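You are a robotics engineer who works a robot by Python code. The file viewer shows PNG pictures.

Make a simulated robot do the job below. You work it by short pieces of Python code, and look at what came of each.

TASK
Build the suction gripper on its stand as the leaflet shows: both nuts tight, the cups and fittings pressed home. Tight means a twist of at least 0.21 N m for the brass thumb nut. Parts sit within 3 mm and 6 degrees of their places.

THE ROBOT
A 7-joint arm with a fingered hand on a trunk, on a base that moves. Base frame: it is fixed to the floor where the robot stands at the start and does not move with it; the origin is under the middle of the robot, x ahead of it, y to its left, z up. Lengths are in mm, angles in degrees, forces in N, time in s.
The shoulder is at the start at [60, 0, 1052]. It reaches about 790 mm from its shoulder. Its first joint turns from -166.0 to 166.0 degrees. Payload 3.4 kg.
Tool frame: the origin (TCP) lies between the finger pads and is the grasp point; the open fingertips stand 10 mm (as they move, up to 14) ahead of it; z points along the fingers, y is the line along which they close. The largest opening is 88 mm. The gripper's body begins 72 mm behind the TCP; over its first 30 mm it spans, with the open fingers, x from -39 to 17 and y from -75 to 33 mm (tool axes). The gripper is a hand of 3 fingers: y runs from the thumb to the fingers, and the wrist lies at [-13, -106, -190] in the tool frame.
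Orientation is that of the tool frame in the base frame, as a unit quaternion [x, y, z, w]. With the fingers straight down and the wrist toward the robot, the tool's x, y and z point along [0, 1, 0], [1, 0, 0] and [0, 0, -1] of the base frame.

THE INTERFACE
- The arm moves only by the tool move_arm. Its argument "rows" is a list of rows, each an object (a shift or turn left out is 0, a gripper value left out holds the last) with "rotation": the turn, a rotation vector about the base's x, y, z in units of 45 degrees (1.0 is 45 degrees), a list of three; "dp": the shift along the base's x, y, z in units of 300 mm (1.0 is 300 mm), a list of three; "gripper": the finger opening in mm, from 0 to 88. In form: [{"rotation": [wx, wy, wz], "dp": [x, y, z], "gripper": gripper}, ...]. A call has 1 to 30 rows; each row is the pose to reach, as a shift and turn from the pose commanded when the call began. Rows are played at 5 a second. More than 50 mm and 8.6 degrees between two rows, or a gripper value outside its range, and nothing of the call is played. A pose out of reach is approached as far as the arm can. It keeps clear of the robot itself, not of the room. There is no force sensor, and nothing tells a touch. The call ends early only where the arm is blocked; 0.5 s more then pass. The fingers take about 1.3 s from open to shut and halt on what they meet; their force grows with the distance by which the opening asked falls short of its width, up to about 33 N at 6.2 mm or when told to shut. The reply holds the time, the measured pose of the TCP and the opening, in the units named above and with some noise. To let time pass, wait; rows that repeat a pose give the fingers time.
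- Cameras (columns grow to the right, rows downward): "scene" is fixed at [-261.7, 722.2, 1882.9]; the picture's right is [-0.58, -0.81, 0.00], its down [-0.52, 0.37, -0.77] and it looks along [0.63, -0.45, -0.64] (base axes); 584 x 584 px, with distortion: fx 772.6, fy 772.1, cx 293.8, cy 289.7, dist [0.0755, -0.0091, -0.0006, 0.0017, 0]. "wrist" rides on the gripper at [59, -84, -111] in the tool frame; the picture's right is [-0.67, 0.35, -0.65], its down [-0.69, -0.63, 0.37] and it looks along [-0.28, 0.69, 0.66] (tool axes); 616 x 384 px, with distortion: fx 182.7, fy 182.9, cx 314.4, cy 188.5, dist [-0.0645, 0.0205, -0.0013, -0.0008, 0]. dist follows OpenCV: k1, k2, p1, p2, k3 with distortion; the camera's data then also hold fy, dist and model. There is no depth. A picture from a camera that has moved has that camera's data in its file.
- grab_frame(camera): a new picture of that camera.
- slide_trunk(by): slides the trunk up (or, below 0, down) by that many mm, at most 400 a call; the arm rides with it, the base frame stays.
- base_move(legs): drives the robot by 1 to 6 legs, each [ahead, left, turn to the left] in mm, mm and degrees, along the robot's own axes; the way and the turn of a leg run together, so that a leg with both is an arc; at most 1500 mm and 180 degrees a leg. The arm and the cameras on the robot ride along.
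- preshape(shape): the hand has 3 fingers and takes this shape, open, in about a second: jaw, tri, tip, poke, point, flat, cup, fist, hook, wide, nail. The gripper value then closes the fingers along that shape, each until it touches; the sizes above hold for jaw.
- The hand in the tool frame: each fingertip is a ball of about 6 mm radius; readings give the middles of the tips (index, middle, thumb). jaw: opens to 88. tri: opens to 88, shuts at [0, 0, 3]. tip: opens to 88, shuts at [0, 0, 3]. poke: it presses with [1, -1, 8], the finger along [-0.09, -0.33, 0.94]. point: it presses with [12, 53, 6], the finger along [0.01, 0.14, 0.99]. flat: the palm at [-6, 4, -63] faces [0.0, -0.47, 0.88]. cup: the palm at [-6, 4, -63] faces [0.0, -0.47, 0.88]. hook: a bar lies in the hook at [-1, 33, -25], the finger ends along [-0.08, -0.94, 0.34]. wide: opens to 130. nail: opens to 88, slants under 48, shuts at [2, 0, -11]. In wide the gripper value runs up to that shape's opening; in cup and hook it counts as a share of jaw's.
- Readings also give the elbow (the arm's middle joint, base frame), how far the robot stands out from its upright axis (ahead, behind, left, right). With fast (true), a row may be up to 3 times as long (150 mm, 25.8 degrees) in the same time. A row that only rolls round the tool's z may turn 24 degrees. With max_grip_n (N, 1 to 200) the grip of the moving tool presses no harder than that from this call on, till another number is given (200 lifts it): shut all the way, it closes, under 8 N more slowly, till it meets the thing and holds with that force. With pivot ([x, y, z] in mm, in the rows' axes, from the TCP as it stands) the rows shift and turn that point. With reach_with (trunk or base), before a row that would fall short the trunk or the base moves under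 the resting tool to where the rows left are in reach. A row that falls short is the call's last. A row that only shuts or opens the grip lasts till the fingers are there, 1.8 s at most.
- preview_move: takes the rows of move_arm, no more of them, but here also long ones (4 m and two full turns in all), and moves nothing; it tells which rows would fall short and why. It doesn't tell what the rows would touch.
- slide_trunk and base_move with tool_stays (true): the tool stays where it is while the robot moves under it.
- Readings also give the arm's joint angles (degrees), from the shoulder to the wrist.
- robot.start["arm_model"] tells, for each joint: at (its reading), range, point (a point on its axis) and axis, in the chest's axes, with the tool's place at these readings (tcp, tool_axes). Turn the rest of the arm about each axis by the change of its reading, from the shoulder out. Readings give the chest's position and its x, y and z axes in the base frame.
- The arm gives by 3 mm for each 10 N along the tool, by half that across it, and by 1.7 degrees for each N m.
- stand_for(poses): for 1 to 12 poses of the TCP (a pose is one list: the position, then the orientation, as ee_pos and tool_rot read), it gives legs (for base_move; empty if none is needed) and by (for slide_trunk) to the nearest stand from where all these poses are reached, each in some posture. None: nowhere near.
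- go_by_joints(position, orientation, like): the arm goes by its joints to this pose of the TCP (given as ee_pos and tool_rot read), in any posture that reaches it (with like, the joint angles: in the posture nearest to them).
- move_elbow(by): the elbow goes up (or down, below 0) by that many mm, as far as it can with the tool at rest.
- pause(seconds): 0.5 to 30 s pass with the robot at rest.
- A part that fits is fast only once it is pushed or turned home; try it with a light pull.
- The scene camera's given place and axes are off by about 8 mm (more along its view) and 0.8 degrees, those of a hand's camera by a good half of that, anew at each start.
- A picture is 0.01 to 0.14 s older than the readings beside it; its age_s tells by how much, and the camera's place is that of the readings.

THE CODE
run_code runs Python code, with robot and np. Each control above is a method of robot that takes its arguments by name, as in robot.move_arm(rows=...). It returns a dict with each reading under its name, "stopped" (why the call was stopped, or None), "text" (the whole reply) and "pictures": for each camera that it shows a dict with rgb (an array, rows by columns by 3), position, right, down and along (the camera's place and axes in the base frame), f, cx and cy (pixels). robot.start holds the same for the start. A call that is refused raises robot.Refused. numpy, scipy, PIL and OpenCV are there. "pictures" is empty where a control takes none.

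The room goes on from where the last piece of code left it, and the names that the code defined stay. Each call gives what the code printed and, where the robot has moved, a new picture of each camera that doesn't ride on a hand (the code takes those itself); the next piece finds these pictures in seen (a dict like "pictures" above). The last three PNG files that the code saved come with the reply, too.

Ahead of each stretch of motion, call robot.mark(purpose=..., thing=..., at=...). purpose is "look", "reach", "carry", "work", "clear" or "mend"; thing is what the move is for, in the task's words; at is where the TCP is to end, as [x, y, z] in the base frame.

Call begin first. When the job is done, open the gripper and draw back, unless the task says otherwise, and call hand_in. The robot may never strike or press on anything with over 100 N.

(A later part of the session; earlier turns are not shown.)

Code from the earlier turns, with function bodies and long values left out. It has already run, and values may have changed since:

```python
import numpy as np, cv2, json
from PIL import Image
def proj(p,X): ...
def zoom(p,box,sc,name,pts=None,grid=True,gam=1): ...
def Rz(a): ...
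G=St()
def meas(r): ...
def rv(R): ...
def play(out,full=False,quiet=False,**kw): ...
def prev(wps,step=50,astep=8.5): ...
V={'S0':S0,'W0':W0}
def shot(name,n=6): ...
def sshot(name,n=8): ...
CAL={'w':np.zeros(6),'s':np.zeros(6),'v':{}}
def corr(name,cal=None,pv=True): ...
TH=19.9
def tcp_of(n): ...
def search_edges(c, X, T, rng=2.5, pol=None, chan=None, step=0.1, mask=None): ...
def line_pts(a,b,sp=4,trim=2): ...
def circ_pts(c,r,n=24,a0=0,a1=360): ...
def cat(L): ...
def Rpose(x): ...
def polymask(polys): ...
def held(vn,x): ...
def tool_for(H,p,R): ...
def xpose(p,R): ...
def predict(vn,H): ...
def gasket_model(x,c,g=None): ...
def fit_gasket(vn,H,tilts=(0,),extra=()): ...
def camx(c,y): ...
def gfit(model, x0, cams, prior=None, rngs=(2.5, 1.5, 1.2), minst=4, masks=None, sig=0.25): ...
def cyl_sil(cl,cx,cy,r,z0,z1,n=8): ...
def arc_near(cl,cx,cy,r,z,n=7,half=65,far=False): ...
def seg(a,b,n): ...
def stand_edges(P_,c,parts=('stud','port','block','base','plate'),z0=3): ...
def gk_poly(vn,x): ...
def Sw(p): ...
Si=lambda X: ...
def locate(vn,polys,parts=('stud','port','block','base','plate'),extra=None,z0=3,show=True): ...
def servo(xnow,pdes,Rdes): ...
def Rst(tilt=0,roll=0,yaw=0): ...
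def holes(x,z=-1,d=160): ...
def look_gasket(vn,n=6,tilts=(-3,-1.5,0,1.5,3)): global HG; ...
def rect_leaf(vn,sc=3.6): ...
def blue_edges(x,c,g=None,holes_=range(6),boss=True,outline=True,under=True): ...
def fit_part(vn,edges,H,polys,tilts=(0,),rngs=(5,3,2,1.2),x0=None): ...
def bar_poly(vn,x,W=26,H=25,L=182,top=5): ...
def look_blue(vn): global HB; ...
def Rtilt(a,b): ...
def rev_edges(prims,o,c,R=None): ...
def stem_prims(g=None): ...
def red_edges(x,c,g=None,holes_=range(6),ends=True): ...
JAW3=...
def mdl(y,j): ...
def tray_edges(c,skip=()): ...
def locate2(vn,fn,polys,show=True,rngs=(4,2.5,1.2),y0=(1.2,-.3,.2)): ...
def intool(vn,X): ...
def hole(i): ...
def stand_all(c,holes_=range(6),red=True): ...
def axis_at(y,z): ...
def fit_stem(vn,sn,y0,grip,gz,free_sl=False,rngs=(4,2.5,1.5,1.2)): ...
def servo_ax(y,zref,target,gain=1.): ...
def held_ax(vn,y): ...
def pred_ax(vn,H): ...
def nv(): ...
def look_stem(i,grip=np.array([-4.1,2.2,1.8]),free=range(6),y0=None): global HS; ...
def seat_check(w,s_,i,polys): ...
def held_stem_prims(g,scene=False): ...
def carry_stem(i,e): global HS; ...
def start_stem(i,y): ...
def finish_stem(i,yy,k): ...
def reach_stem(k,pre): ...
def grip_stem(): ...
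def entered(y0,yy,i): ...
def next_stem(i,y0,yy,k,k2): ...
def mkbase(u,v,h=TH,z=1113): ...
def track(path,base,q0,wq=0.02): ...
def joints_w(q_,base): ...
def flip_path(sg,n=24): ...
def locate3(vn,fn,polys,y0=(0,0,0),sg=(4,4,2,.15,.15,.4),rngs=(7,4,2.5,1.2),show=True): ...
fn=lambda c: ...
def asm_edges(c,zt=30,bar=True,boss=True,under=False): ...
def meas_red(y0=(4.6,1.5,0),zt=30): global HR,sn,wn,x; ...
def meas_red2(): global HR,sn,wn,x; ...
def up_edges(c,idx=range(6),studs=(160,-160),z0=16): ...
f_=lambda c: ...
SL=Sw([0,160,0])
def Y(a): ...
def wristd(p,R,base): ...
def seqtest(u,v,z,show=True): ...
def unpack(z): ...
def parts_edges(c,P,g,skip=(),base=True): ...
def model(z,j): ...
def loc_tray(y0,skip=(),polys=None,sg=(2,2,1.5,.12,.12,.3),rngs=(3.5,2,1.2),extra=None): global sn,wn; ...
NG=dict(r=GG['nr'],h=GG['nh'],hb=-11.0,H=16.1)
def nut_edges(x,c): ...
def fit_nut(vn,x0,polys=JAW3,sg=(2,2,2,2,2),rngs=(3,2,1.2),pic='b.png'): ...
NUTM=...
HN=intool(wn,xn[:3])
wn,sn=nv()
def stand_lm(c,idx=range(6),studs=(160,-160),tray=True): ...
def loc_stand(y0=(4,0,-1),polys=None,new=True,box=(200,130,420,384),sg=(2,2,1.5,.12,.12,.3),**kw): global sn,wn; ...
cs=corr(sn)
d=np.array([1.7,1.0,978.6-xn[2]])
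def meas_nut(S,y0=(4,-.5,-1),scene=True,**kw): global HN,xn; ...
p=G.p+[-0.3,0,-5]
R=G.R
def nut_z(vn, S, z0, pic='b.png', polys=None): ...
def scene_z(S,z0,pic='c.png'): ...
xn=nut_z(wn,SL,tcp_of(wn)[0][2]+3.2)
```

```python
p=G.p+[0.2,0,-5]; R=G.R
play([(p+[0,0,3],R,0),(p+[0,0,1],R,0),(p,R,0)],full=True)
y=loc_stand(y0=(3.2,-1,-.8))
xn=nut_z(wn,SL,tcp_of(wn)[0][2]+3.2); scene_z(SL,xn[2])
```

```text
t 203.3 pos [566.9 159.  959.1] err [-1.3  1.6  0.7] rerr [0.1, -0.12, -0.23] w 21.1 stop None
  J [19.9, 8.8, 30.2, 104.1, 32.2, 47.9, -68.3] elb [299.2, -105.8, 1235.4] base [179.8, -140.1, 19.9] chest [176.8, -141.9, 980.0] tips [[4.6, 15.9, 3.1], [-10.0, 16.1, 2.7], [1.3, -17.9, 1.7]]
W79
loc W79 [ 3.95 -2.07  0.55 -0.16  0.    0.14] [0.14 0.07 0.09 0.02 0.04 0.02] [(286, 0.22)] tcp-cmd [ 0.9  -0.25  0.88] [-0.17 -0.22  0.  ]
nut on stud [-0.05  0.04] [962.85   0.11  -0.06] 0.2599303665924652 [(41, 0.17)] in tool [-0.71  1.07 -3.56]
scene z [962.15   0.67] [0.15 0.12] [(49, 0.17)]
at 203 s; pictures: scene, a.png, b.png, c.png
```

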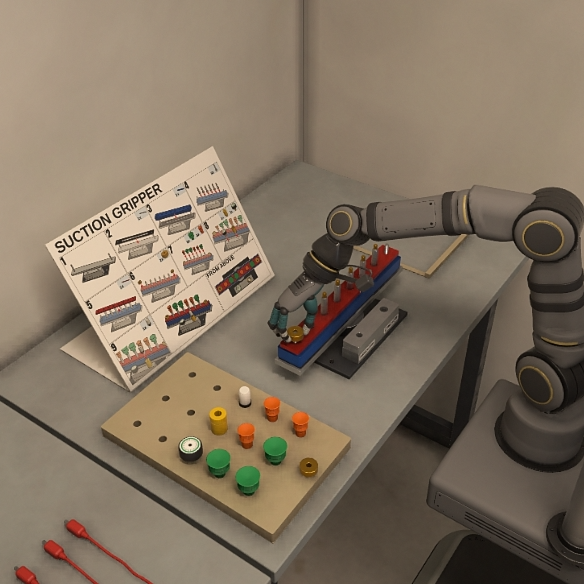

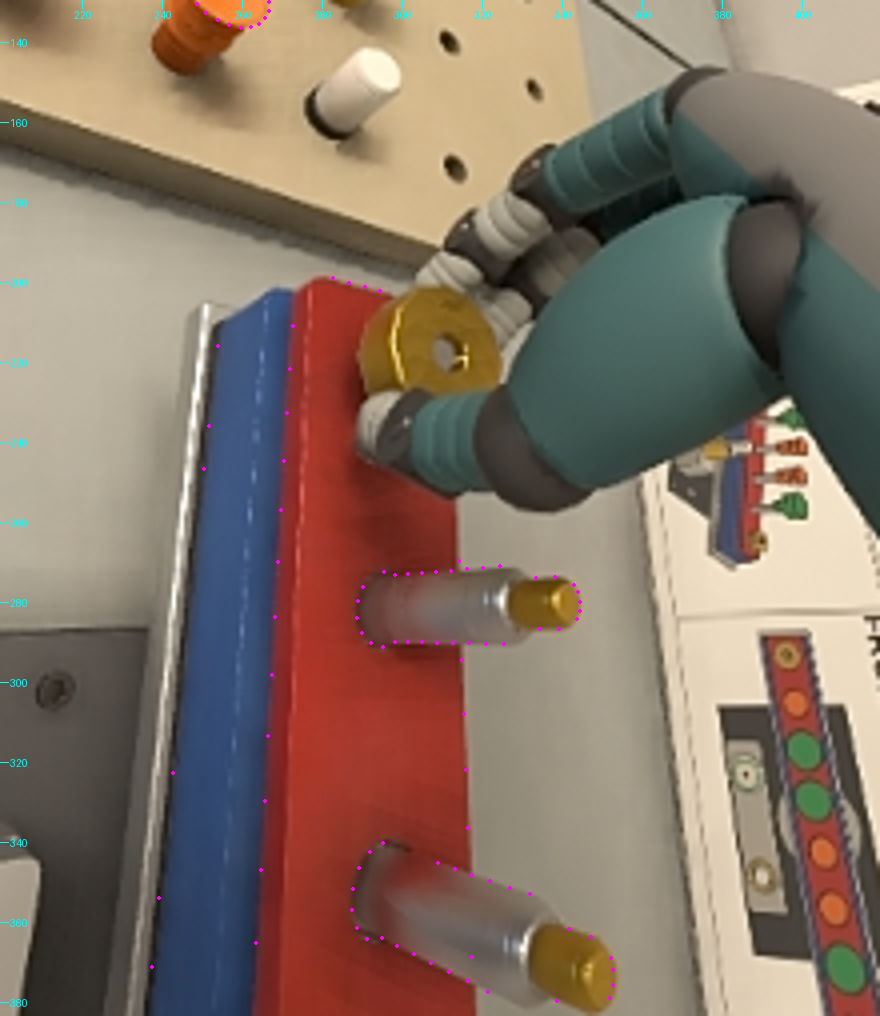

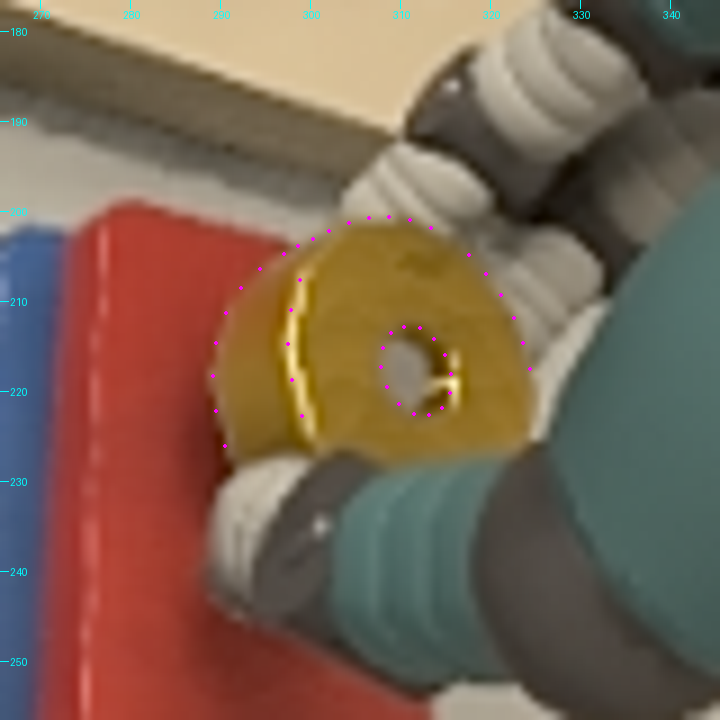

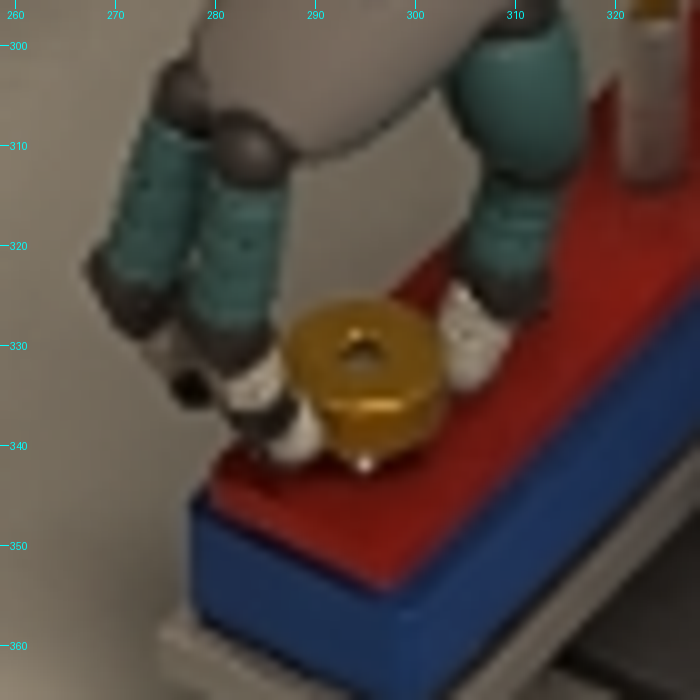

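```python
p=G.p+[0.2,0,-3]; R=G.R
play([(p+[0,0,1],R,0),(p,R,0)],full=True)
y=loc_stand(y0=(3.2,-1,-.5))
xn=nut_z(wn,SL,tcp_of(wn)[0][2]+3.5); scene_z(SL,xn[2],pic=None)
print(G.last["joints allow a turn about the tool's z of"])
```

```text
t 203.9 pos [566.9 159.5 958.4] err [-1.5  2.1  3. ] rerr [0.1, -0.12, -0.23] w 21.1 stop None
  J [19.9, 8.9, 30.3, 104.3, 32.3, 47.5, -68.6] elb [303.9, -103.8, 1231.5] base [179.8, -140.1, 19.9] chest [176.5, -141.9, 980.1] tips [[4.6, 15.9, 3.1], [-10.0, 16.1, 2.7], [1.3, -17.9, 1.7]]
W80
loc W80 [ 4.04 -1.74  0.89 -0.14  0.01  0.19] [0.14 0.07 0.09 0.03 0.04 0.02] [(279, 0.23)] tcp-cmd [0.47 0.1  2.01] [-0.07 -0.28  0.03]
nut on stud [-0.11  0.13] [961.82  -0.41   0.91] 0.27250239163266576 [(34, 0.27)] in tool [-0.94  0.85 -4.38]
scene z [960.41   0.53] [0.15 0.12] [(51, 0.2)]
[40.0, -100.0]
at 204 s; pictures: scene, a.png, b.png
```

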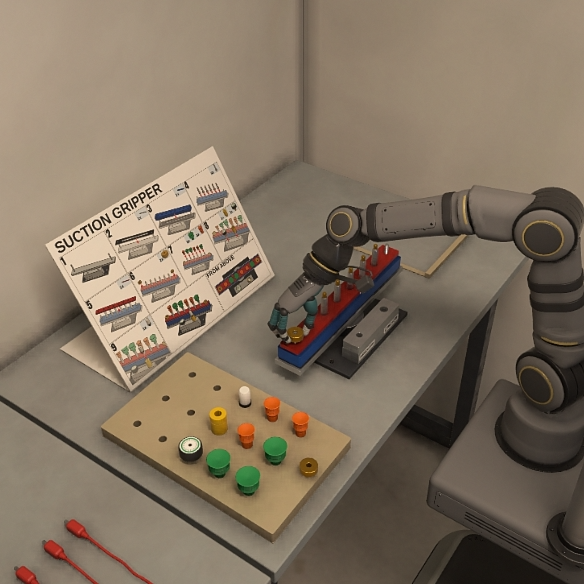

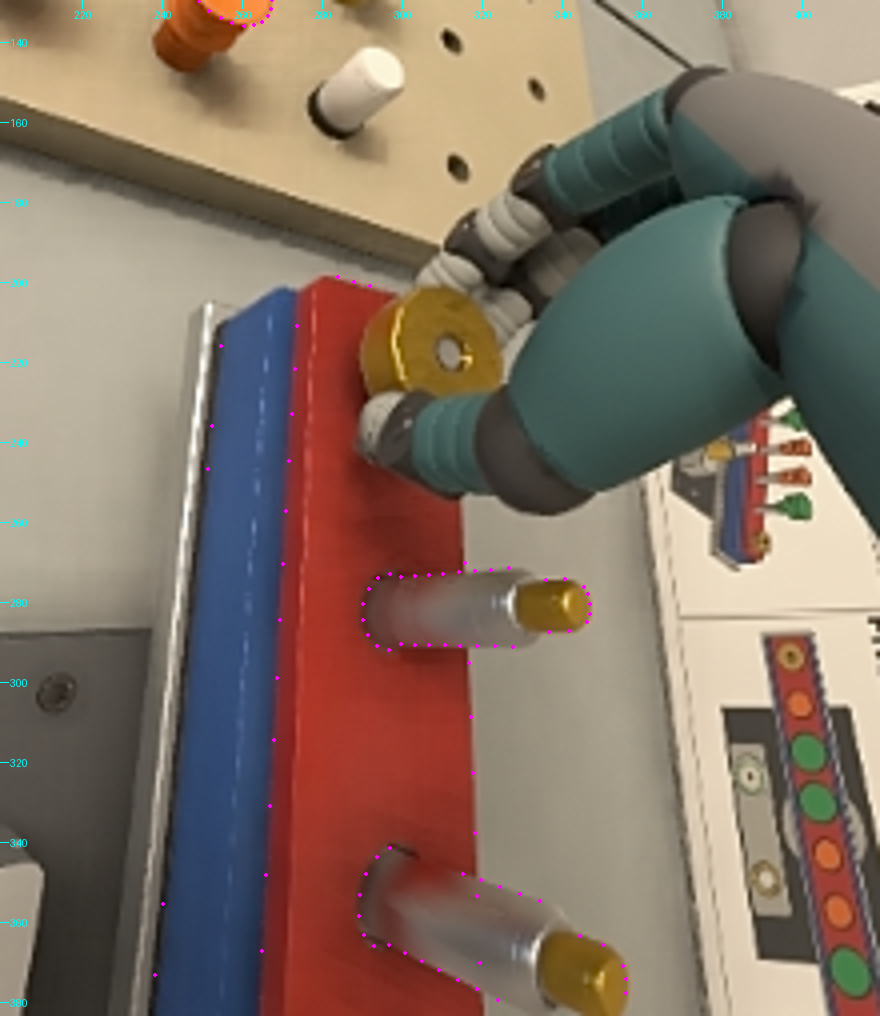

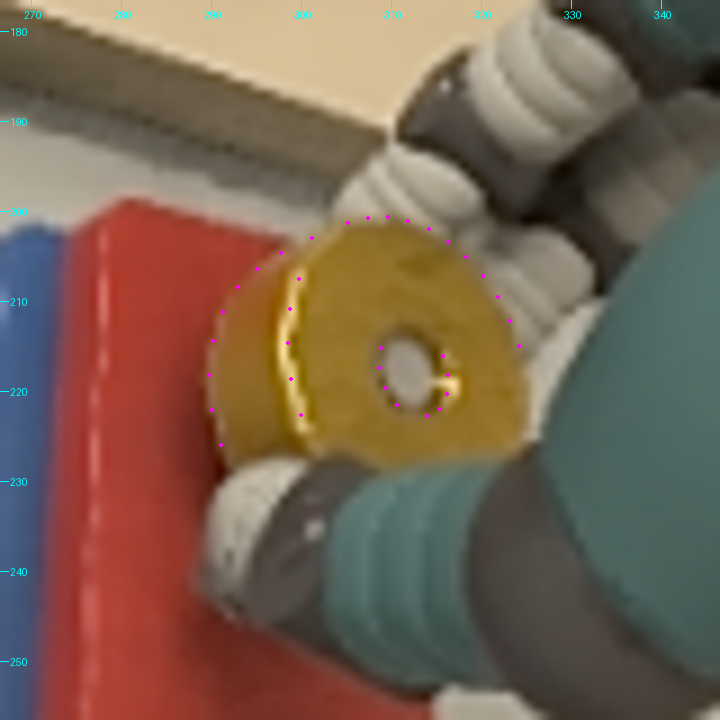

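```python
NT=np.array([-0.8,-0.6,0])      # nut axis in the true tool frame
PIV=G.p+G.R@NT; print(PIV,PIV[:2]-SL[:2])
def at_yaw(a,z=None,piv=None):
    R=Y(a); p=(PIV if piv is None else piv)-R@NT
    if z is not None: p=np.array([p[0],p[1],z])
    return p,R
robot.mark(purpose='work',thing='brass thumb nut',at=list(PIV))
z=G.p[2]+0.5
A=np.linspace(60,-48,14)[1:]
prev([at_yaw(a,z)+(0,) for a in A])
play([at_yaw(a,z)+(0,) for a in A],full=True)
y=loc_stand(y0=(2,-1,0),box=(120,30,420,384),tray=False,sg=(3,3,1.5,.12,.12,.3))
xn=nut_z(wn,SL,tcp_of(wn)[0][2]+4); scene_z(SL,xn[2])
```

```text
[569.  156.6 955.4] [-1.  -1.4]
every row is in reach
fingertips at the last pose, as now bent (base frame): [[585.0, 154.0, 954.0], [578.0, 141.0, 954.0], [553.0, 167.0, 955.0]]
t 207.1 pos [569.2 158.2 957.8] err [-0.8  1.1  1.9] rerr [-0.14, -0.22, -0.41] w 20.9 stop None
  J [-4.0, 15.9, 34.4, 97.1, -48.6, 73.5, 101.7] elb [317.5, -64.6, 1225.9] base [179.8, -140.1, 19.9] chest [176.4, -141.5, 980.1] tips [[4.9, 15.4, 3.2], [-10.3, 15.8, 3.6], [-0.7, -19.1, 2.2]]
W81
loc W81 [ 1.76  0.79 -0.24  0.01 -0.01 -0.05] [0.84 0.79 1.43 0.12 0.12 0.25] [(10, 0.09)] tcp-cmd [0.58 1.65 0.88] [-0.11 -0.33 -0.19]
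nut on stud [0.24 0.21] [961.13   0.3    0.21] 0.2902447884755938 [(31, 0.27)] in tool [-0.57 -0.   -4.33]
scene z [960.61   0.41] [0.21 0.11] [(51, 0.28)]
at 207 s; pictures: scene, a.png, b.png, c.png
```

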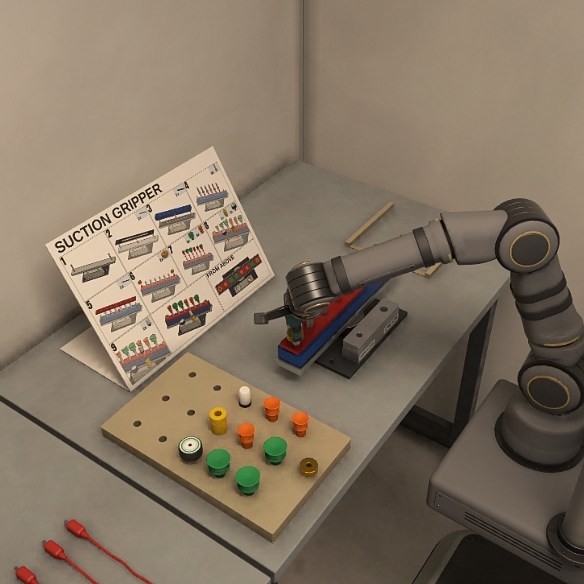

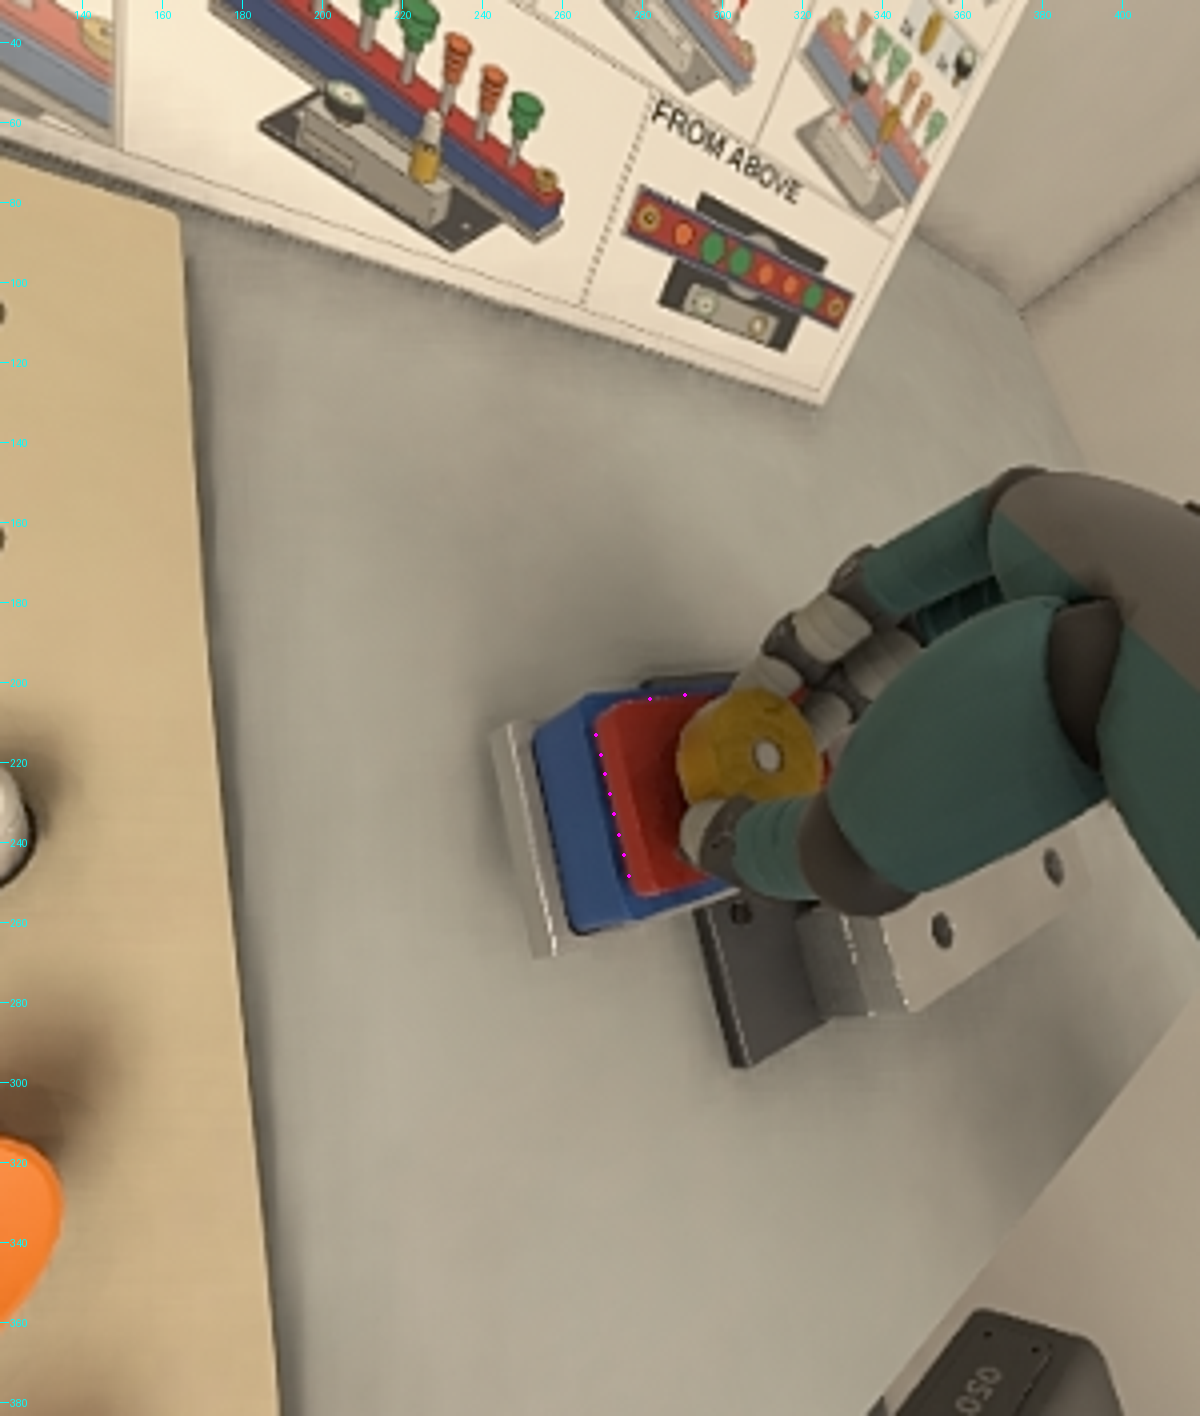

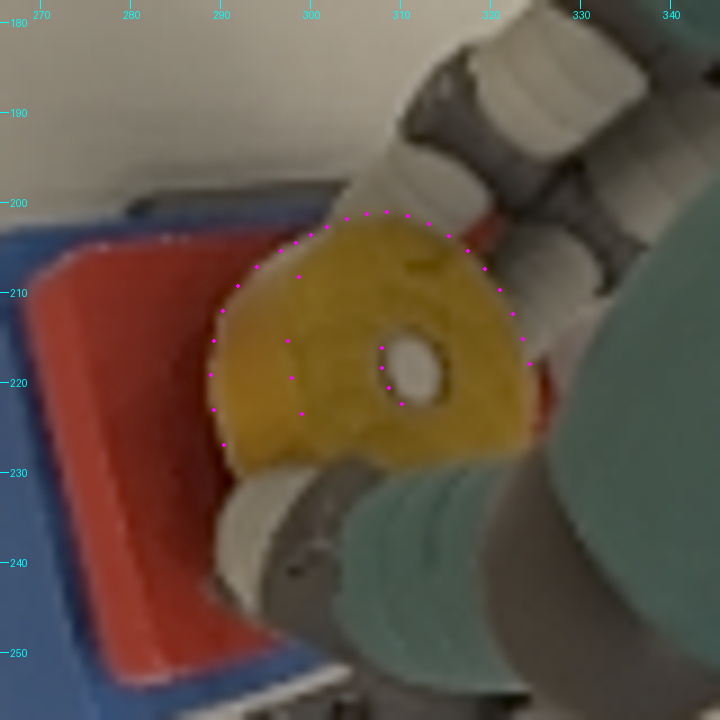

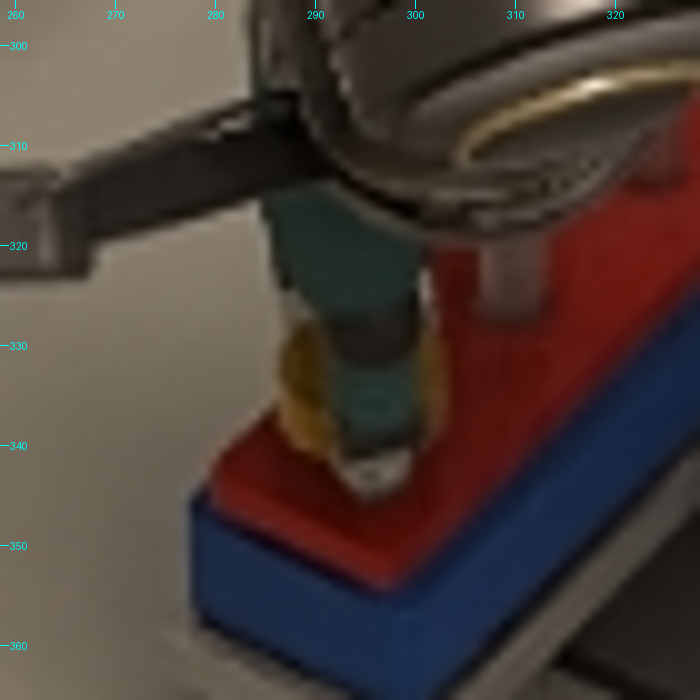

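```python
def roll_rows(a0,a1,g,p,step=20):
    n=int(np.ceil(abs(a1-a0)/step-1e-6)); return [(p,Y(a),g) for a in np.linspace(a0,a1,n+1)[1:]]
pz=np.array([PIV[0]+0.3,PIV[1],956.0])
rows=[(G.p,G.R,38),(pz,Y(-40),38)]+roll_rows(-40,60,38,pz,20)
play(rows,full=True)
y=loc_stand(y0=(3,-1.3,0))
xn=nut_z(wn,SL,961,polys=JAW3); scene_z(SL,xn[2],pic=None); wa=wn
```

```text
t 209.9 pos [568.1 156.  957.6] err [-1.2 -0.6  1.6] rerr [0.33, -0.14, -0.23] w 37.8 stop None
  J [17.6, 8.9, 27.4, 104.4, 33.5, 47.7, -69.7] elb [304.5, -104.9, 1230.8] base [179.8, -140.1, 19.9] chest [176.7, -141.9, 980.0] tips [[5.0, 24.8, 2.4], [-9.6, 24.0, 2.8], [0.2, -25.7, 3.1]]
W82
loc W82 [ 3.18 -0.95 -0.5  -0.26 -0.13 -0.01] [0.13 0.07 0.08 0.02 0.03 0.02] [(284, 0.22)] tcp-cmd [ 1.52 -0.72  0.06] [ 0.09 -0.29 -0.18]
nut on stud [-0.16  0.07] [960.99   0.16   0.09] 0.3023265368760376 [(22, 0.19)] in tool [ 1.38  1.96 -4.93]
scene z [959.87   0.25] [0.14 0.11] [(61, 0.22)]
at 210 s; pictures: scene, a.png, b.png
```

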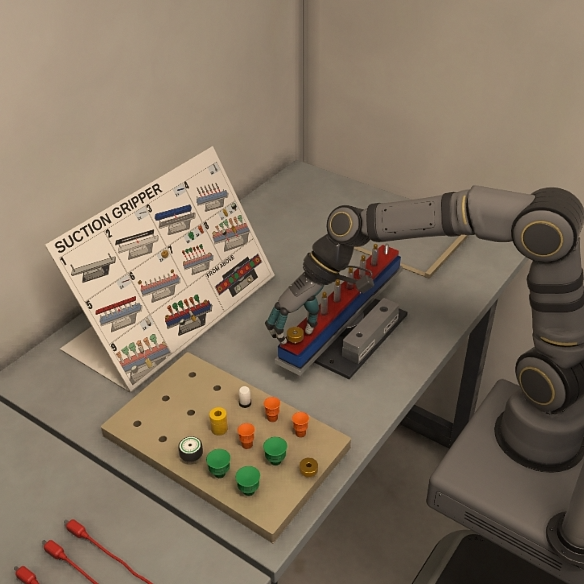

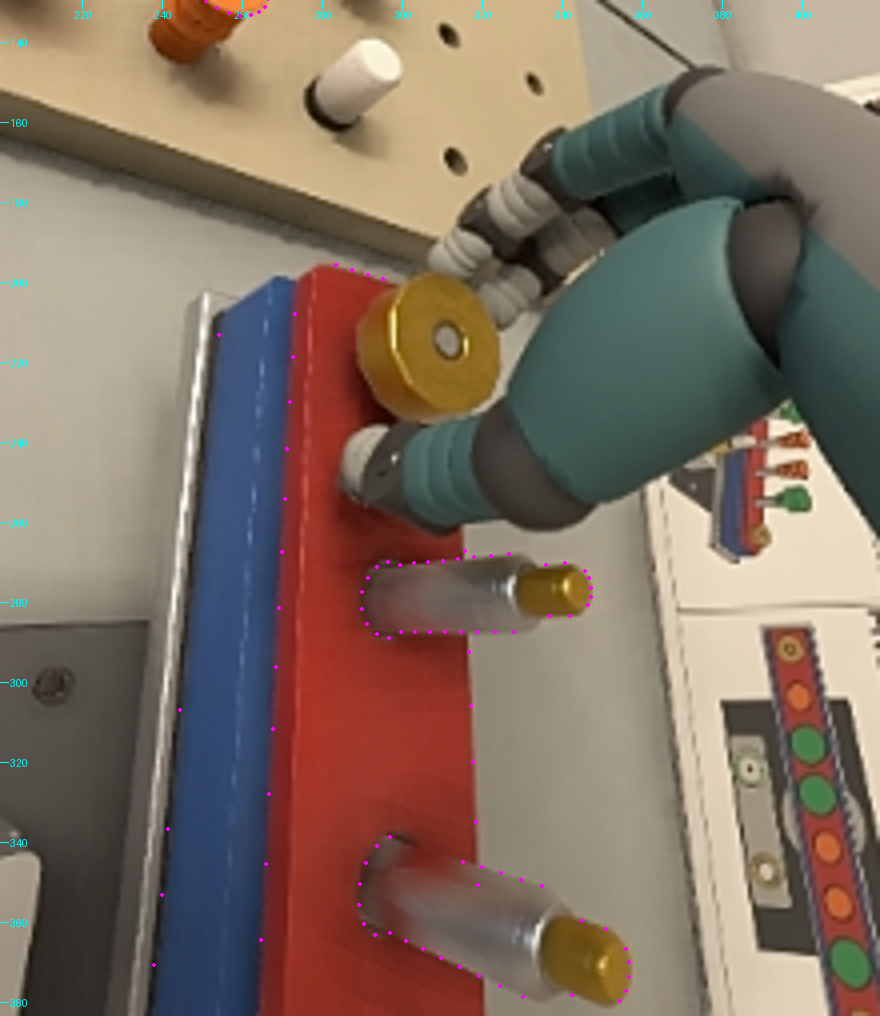

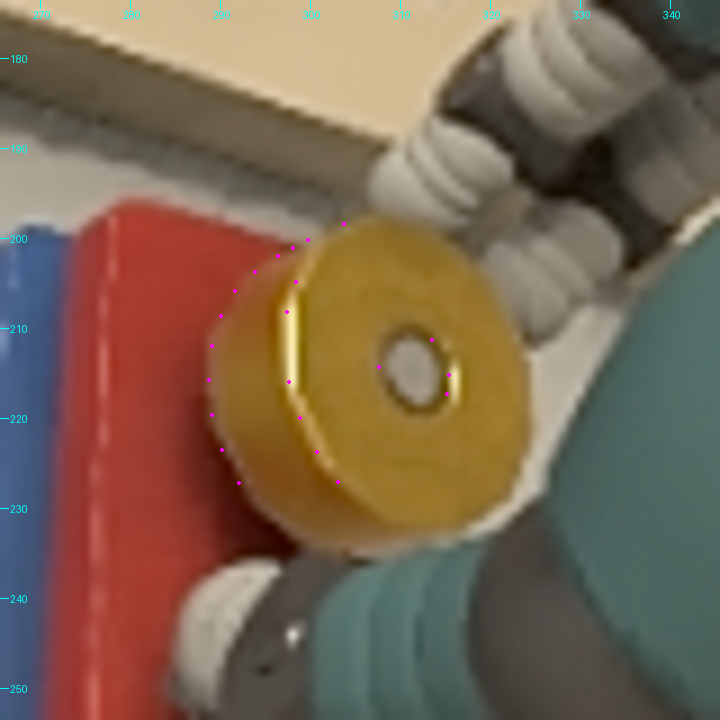

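```python
from scipy.ndimage import gaussian_filter, map_coordinates
shot('Wq',24); CAL['v']['Wq']=CAL['v'][wn]
def topview(vn,S,z,n=121,R=15.5,tool=False):
    c=corr(vn); t=np.linspace(-R,R,n); gx,gy=np.meshgrid(t,t)
    # picture: right = -v, up = +u (as seen from the robot, from above)
    B=Rz(TH) 
    if tool: B=Rz(np.degrees(np.arctan2(V[vn]['cR'][1,1],V[vn]['cR'][0,1])))
    X=np.stack([-gy.ravel(),-gx.ravel(),0*gx.ravel()],1)@B.T+[S[0],S[1],z]
    uv=proj(c,X); A=np.asarray(c['rgb'],float)
    return np.stack([map_coordinates(A[...,i],[uv[:,1],uv[:,0]],order=3).reshape(n,n) for i in range(3)],-1),np.hypot(gx,gy)
def enh(I,r,gain=14):
    L=np.log(I[...,:2].sum(-1)+5); m=((r>5.2)&(r<12.8)&(I[...,0]>I[...,2]*1.8)).astype(float)
    bg=gaussian_filter(L*m,14)/(gaussian_filter(m,14)+1e-6); return np.clip(128+(L-bg)*m*128*gain,0,255)
def show_tops(items,name='a.png',gain=14):
    o=[]
    for vn,S,z in items:
        I,r=topview(vn,S,z); o.append(np.vstack([np.clip(I,0,255),np.repeat(enh(I,r,gain)[...,None],3,-1)]))
    im=Image.fromarray(np.hstack(o).astype(np.uint8)); im.resize((im.width*3,im.height*3),Image.BICUBIC).save(name)
CAL['v']['Wq']=CAL['v'][wn]+np.r_[V[wn]['position']-V['Wq']['position'],0,0,0]
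for k in('right','down','along','position'): V['Wq'][k]=V[wn][k]
CAL['v']['Wq']=CAL['v'][wn]
show_tops([('W79',SL,962.8),('W80',SL,961.8),('W81',SL,961.1),('Wq',SL,961)])
```

```text
at 210 s; pictures: a.png
```

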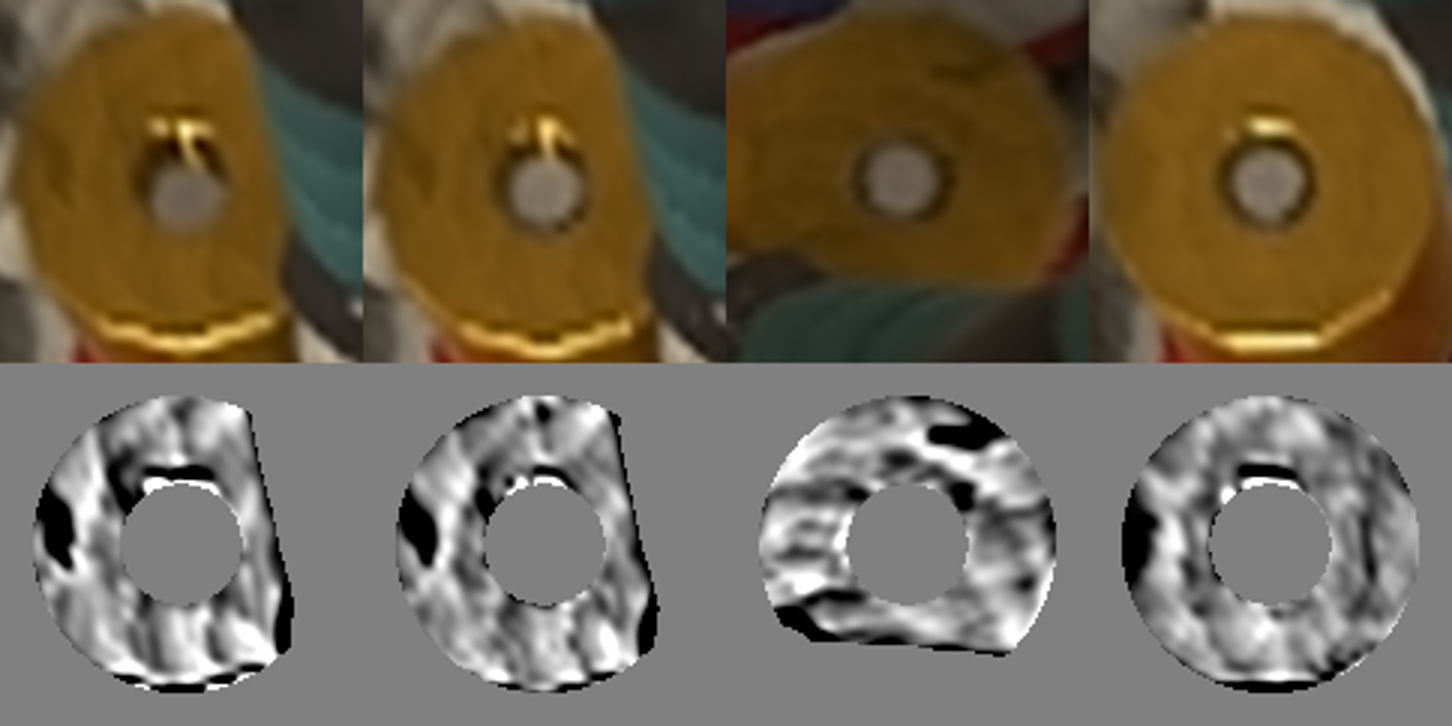

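```python
OPENM=[[(280,240),(290,232),(300,232),(318,229),(327,222),(330,208),(338,196),(346,187),(362,178),(372,150),(420,140),(616,120),(616,384),(470,384),(440,300),(395,235),(350,268),(305,268)]]
def nut_phase(vn,x,polys,plot=None,N=12):
    c=corr(vn); cl=c['position']-x[:3]; a=np.degrees(np.arctan2(cl[1],cl[0])); out=[]
    segs=[(a+180-92,a+180+92,-0.5,90),(a-80,a+80,NG['hb']+.3,80)]
    TH_,DR,W_,SG=[],[],[],[]
    for k,(a0,a1,z,n) in enumerate(segs):
        th=np.radians(np.linspace(a0,a1,n)); rad=np.stack([np.cos(th),np.sin(th),0*th],1); X=x[:3]+rad*NG['r']+[0,0,z]; T=np.stack([-np.sin(th),np.cos(th),0*th],1)
        M,Nn,st,ok=search_edges(c,X,T,1.3,mask=polymask(polys),step=0.05); ok&=st>4
        uv=proj(c,X); sc=((proj(c,X+rad*0.1)-uv)*Nn).sum(1)/0.1; dr=((M-uv)*Nn).sum(1)/sc
        TH_+=list(th[ok]);DR+=list(dr[ok]);W_+=list((np.clip(st/15,.2,1)*np.abs(sc))[ok]);SG+=[k]*ok.sum()
    th,dr,w,sg=map(np.array,(TH_,DR,W_,SG))
    def des(N):
        cols=[np.cos(N*th),np.sin(N*th)]
        for k in(0,1):
            m=(sg==k)*1.; cols+=[m,m*np.cos(th),m*np.sin(th),m*np.cos(2*th),m*np.sin(2*th)]
        return np.stack(cols,1)
    def fitN(N):
        A=des(N); ww=w.copy()
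        for it in range(5):
            co=np.linalg.lstsq(A*ww[:,None],dr*ww,rcond=None)[0]; r=dr-A@co; ww=w/np.sqrt(1+(r/0.2)**2)
        return co,r
    co,r=fitN(N); amp=np.hypot(*co[:2]); ph=(np.degrees(np.arctan2(co[1],co[0]))/N)%(360/N)
    if plot is not None:
        print('spectrum',{n:round(float(np.hypot(*fitN(n)[0][:2])),2) for n in (8,10,11,12,13,14,16,18,20,24)})
    print(f'phase {vn}: {ph:.1f} amp {amp:.2f} res {np.median(np.abs(r)):.2f} n {len(th)}')
    return ph
for vn,zz,pl in [('W78',966.7,NUTM),('W79',962.8,NUTM),('W80',961.8,NUTM),('W81',961.1,NUTM),('W82',961,OPENM),('Wq',961,OPENM)]:
    xx=nut_z(vn,SL,zz,pic=None,polys=pl); nut_phase(vn,xx,pl,plot=True)
```

```text
nut on stud [-0.06 -0.08] [966.75   0.13   0.05] 0.26056767409145093 [(38, 0.22)] in tool [-1.    1.02 -3.37]
spectrum {8: 0.06, 10: 0.15, 11: 0.18, 12: 0.28, 13: 0.18, 14: 0.09, 16: 0.13, 18: 0.16, 20: 0.07, 24: 0.02}
phase W78: 21.2 amp 0.28 res 0.08 n 96
nut on stud [-0.05  0.05] [962.84   0.11  -0.07] 0.260059778345463 [(39, 0.15)] in tool [-0.72  1.07 -3.55]
spectrum {8: 0.13, 10: 0.11, 11: 0.18, 12: 0.3, 13: 0.06, 14: 0.12, 16: 0.03, 18: 0.06, 20: 0.04, 24: 0.04}
phase W79: 20.9 amp 0.30 res 0.08 n 95
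nut on stud [-0.11  0.14] [961.83  -0.4    0.86] 0.2725285579368194 [(34, 0.28)] in tool [-0.94  0.86 -4.4 ]
spectrum {8: 0.15, 10: 0.03, 11: 0.14, 12: 0.18, 13: 0.1, 14: 0.08, 16: 0.07, 18: 0.12, 20: 0.04, 24: 0.03}
phase W80: 21.8 amp 0.18 res 0.10 n 90
nut on stud [0.24 0.2 ] [961.12   0.3    0.23] 0.28921694218209015 [(31, 0.26)] in tool [-0.57 -0.   -4.33]
spectrum {8: 0.19, 10: 0.06, 11: 0.16, 12: 0.18, 13: 0.09, 14: 0.09, 16: 0.04, 18: 0.05, 20: 0.03, 24: 0.02}
phase W81: 7.6 amp 0.18 res 0.07 n 99
nut on stud [-0.24  0.1 ] [961.14   0.23   0.04] 0.25057199124625773 [(37, 0.2)] in tool [ 1.46  1.98 -5.09]
spectrum {8: 0.04, 10: 0.1, 11: 0.1, 12: 0.15, 13: 0.11, 14: 0.05, 16: 0.06, 18: 0.08, 20: 0.06, 24: 0.07}
phase W82: 7.3 amp 0.15 res 0.07 n 113
nut on stud [-0.25  0.1 ] [961.18   0.21   0.08] 0.25054761199809183 [(38, 0.21)] in tool [ 1.47  1.98 -5.12]
spectrum {8: 0.05, 10: 0.1, 11: 0.1, 12: 0.15, 13: 0.1, 14: 0.04, 16: 0.04, 18: 0.08, 20: 0.06, 24: 0.07}
phase Wq: 7.3 amp 0.15 res 0.07 n 114
at 210 s; pictures: none, as the robot has not moved
```

```python
import io, contextlib
def quiet(f,*a,**k):
    with contextlib.redirect_stdout(io.StringIO()): return f(*a,**k)
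LOG=[]
def look_nut(S,z0,opened,y0,tray=True,tag=''):
    quiet(loc_stand,y0=y0,tray=tray,sg=(2,2,1.2,.12,.12,.3))
    pl=OPENM if opened else NUTM
    x_=quiet(nut_z,wn,S,z0,polys=pl); 
    b=io.StringIO()
    with contextlib.redirect_stdout(b): ph=nut_phase(wn,x_,pl)
    zs=quiet(scene_z,S,z0,pic=None) if opened else np.nan
    r=G.last; p_,R_=meas(r)
    print(f"{tag} {wn} t {r['t']:.1f} z {x_[2]:.2f} scene {zs:.2f} intool {np.round(intool(wn,x_[:3]),1)} {b.getvalue().strip()} w {r['width']} err {np.round(p_-G.p,1)} rerr {np.round(rv(R_@G.R.T),2)} tips {r['fingertips']}")
    LOG.append((wn,x_[2],ph)); return x_[2],ph
def stroke(pz,a0,a1,F,step=18,pre=True):
    rows=([(pz,Y(a0),32)] if pre else [])+[(pz,Y(a0),0)]+roll_rows(a0,a1,0,pz,step)
    return play(rows,quiet=True,max_grip_n=F)
def back(pz,a1,a0,g=37):
    return play([(pz,Y(a1),g)]+roll_rows(a1,a0,g,pz,21.7),quiet=True)
pz=np.array([PIV[0]-1.0,PIV[1]+0.8,955.7])
zc=961
stroke(pz,60,-48,12); zc,ph=look_nut(SL,zc,False,(1.8,.8,-.3),tray=False,tag='end')
back(pz,-48,60); zc,ph=look_nut(SL,zc,True,(3,-1.3,0),tag='open')
```

```text
end W83 t 213.0 z 960.51 scene nan intool [-0.   1.8 -5.4] phase W83: 2.0 amp 0.16 res 0.08 n 99 w 22.1 err [-2.5  0.4  0.4] rerr [-0.3 -0.1 -0.1] tips [[4.8, 16.1, 4.0], [-10.2, 16.2, 3.3], [-1.1, -18.2, 2.1]]
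open W84 t 216.0 z 960.90 scene 959.61 intool [ 1.   2.  -4.3] phase W84: 0.2 amp 0.18 res 0.08 n 115 w 34.8 err [-1.7 -0.5  1.1] rerr [ 0.1 -0.1  0. ] tips [[4.7, 24.6, 4.5], [-10.5, 23.0, 2.8], [0.4, -25.1, 3.1]]
at 216 s; pictures: scene, a.png, b.png
```

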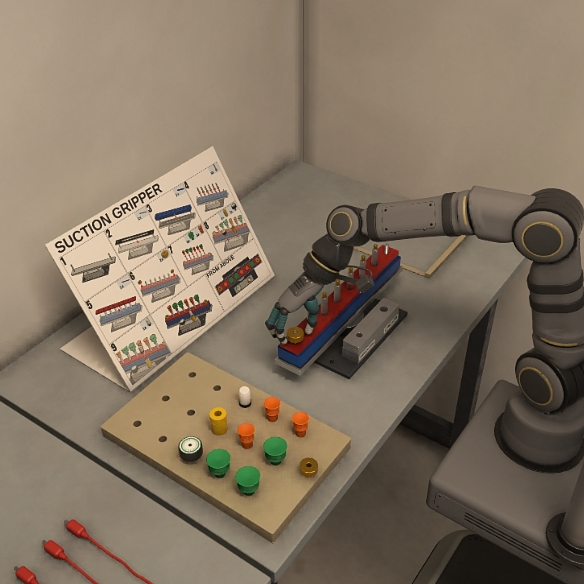

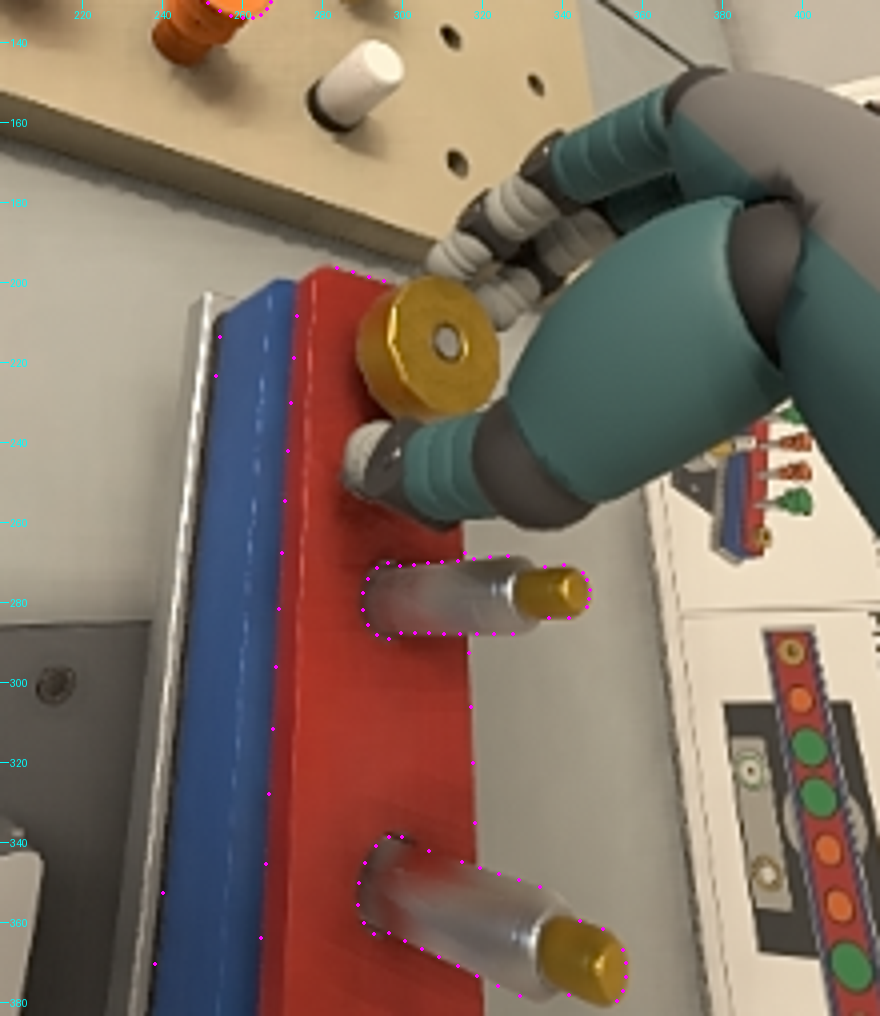

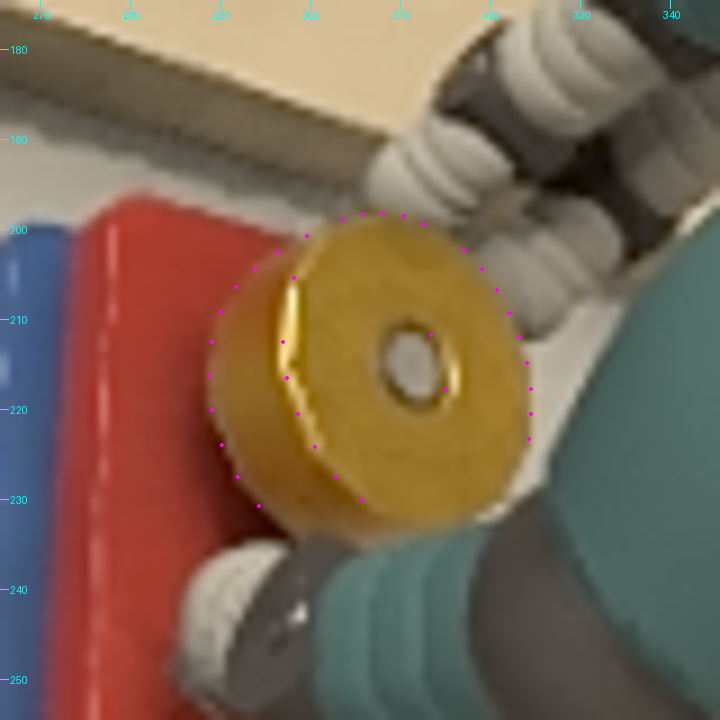

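```python
def stroke(pz,a0,a1,F,step=18,hold=1):
    rows=[(pz,Y(a0),0)]*(1+hold)+roll_rows(a0,a1,0,pz,step)
    return play(rows,quiet=True,max_grip_n=F)
def back(pz,a1,a0,g=37,pn=None):
    if pn is None: return play([(pz,Y(a1),g)]+roll_rows(a1,a0,g,pz,21.7),quiet=True)
    s=8*np.sign(a0-a1)
    return play([(pz,Y(a1),g),(pn,Y(a1+s),g)]+roll_rows(a1+s,a0,g,pn,21.7),quiet=True)
for k in range(3):
    stroke(pz,60,-48,12); zc,ph=look_nut(SL,zc,False,(1.8,.8,-.3),tray=False,tag='end')
    back(pz,-48,60); zc,ph=look_nut(SL,zc,True,(3,-1.3,0),tag='open')
```

```text
end W85 t 218.6 z 960.02 scene nan intool [-0.3  0.5 -4.1] phase W85: 12.3 amp 0.14 res 0.06 n 96 w 22.8 err [-0.5  1.4  0.9] rerr [ 0.2 -0.1 -0.1] tips [[4.7, 17.6, 3.3], [-8.8, 15.8, 3.2], [0.5, -18.2, 2.0]]
open W86 t 221.4 z 960.40 scene 959.02 intool [-0.5  1.5 -3.6] phase W86: 10.1 amp 0.17 res 0.07 n 114 w 36.7 err [-1.9 -0.   2.4] rerr [ 0.1 -0.3  0.2] tips [[5.4, 24.8, 4.0], [-10.8, 23.8, 3.0], [-0.3, -25.9, 1.9]]
end W87 t 224.2 z 959.85 scene nan intool [ 0.1  1.4 -3.4] phase W87: 26.5 amp 0.13 res 0.08 n 106 w 22.2 err [-1.7  0.2  2.2] rerr [ 0.1 -0.2 -0.3] tips [[6.3, 16.5, 2.7], [-9.0, 16.4, 2.6], [-1.6, -17.5, 1.9]]
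open W88 t 227.2 z 960.04 scene 958.97 intool [-0.4  1.8 -2.9] phase W88: 25.6 amp 0.17 res 0.08 n 114 w 35.4 err [-2.2 -0.4  2.7] rerr [ 0.2 -0.5 -0.2] tips [[5.5, 25.0, 3.9], [-8.5, 24.2, 2.2], [1.0, -24.8, 3.8]]
end W89 t 229.8 z 959.36 scene nan intool [ 2.8  3.6 -2.6] phase W89: 4.1 amp 0.04 res 0.21 n 79 w 20.4 err [-0.2 -0.4  2.1] rerr [-0.1 -0.3 -0.1] tips [[5.4, 17.0, 5.2], [-9.5, 15.3, 2.4], [-1.0, -18.1, 2.5]]
code33:56: RuntimeWarning: invalid value encountered in cast
  return lambda uv: m[np.clip(uv[:,1].round().astype(int),0,599),np.clip(uv[:,0].round().astype(int),0,639)]>0
open W90 t 232.5 z 959.59 scene 958.35 intool [ 0.9  1.3 -3.1] phase W90: 15.1 amp 0.10 res 0.05 n 111 w 36.8 err [-0.3 -0.1  1.4] rerr [-0.1 -0.2 -0.2] tips [[5.0, 24.9, 3.0], [-8.3, 24.3, 3.2], [0.1, -24.6, 3.1]]
at 233 s; pictures: scene, a.png, b.png
```

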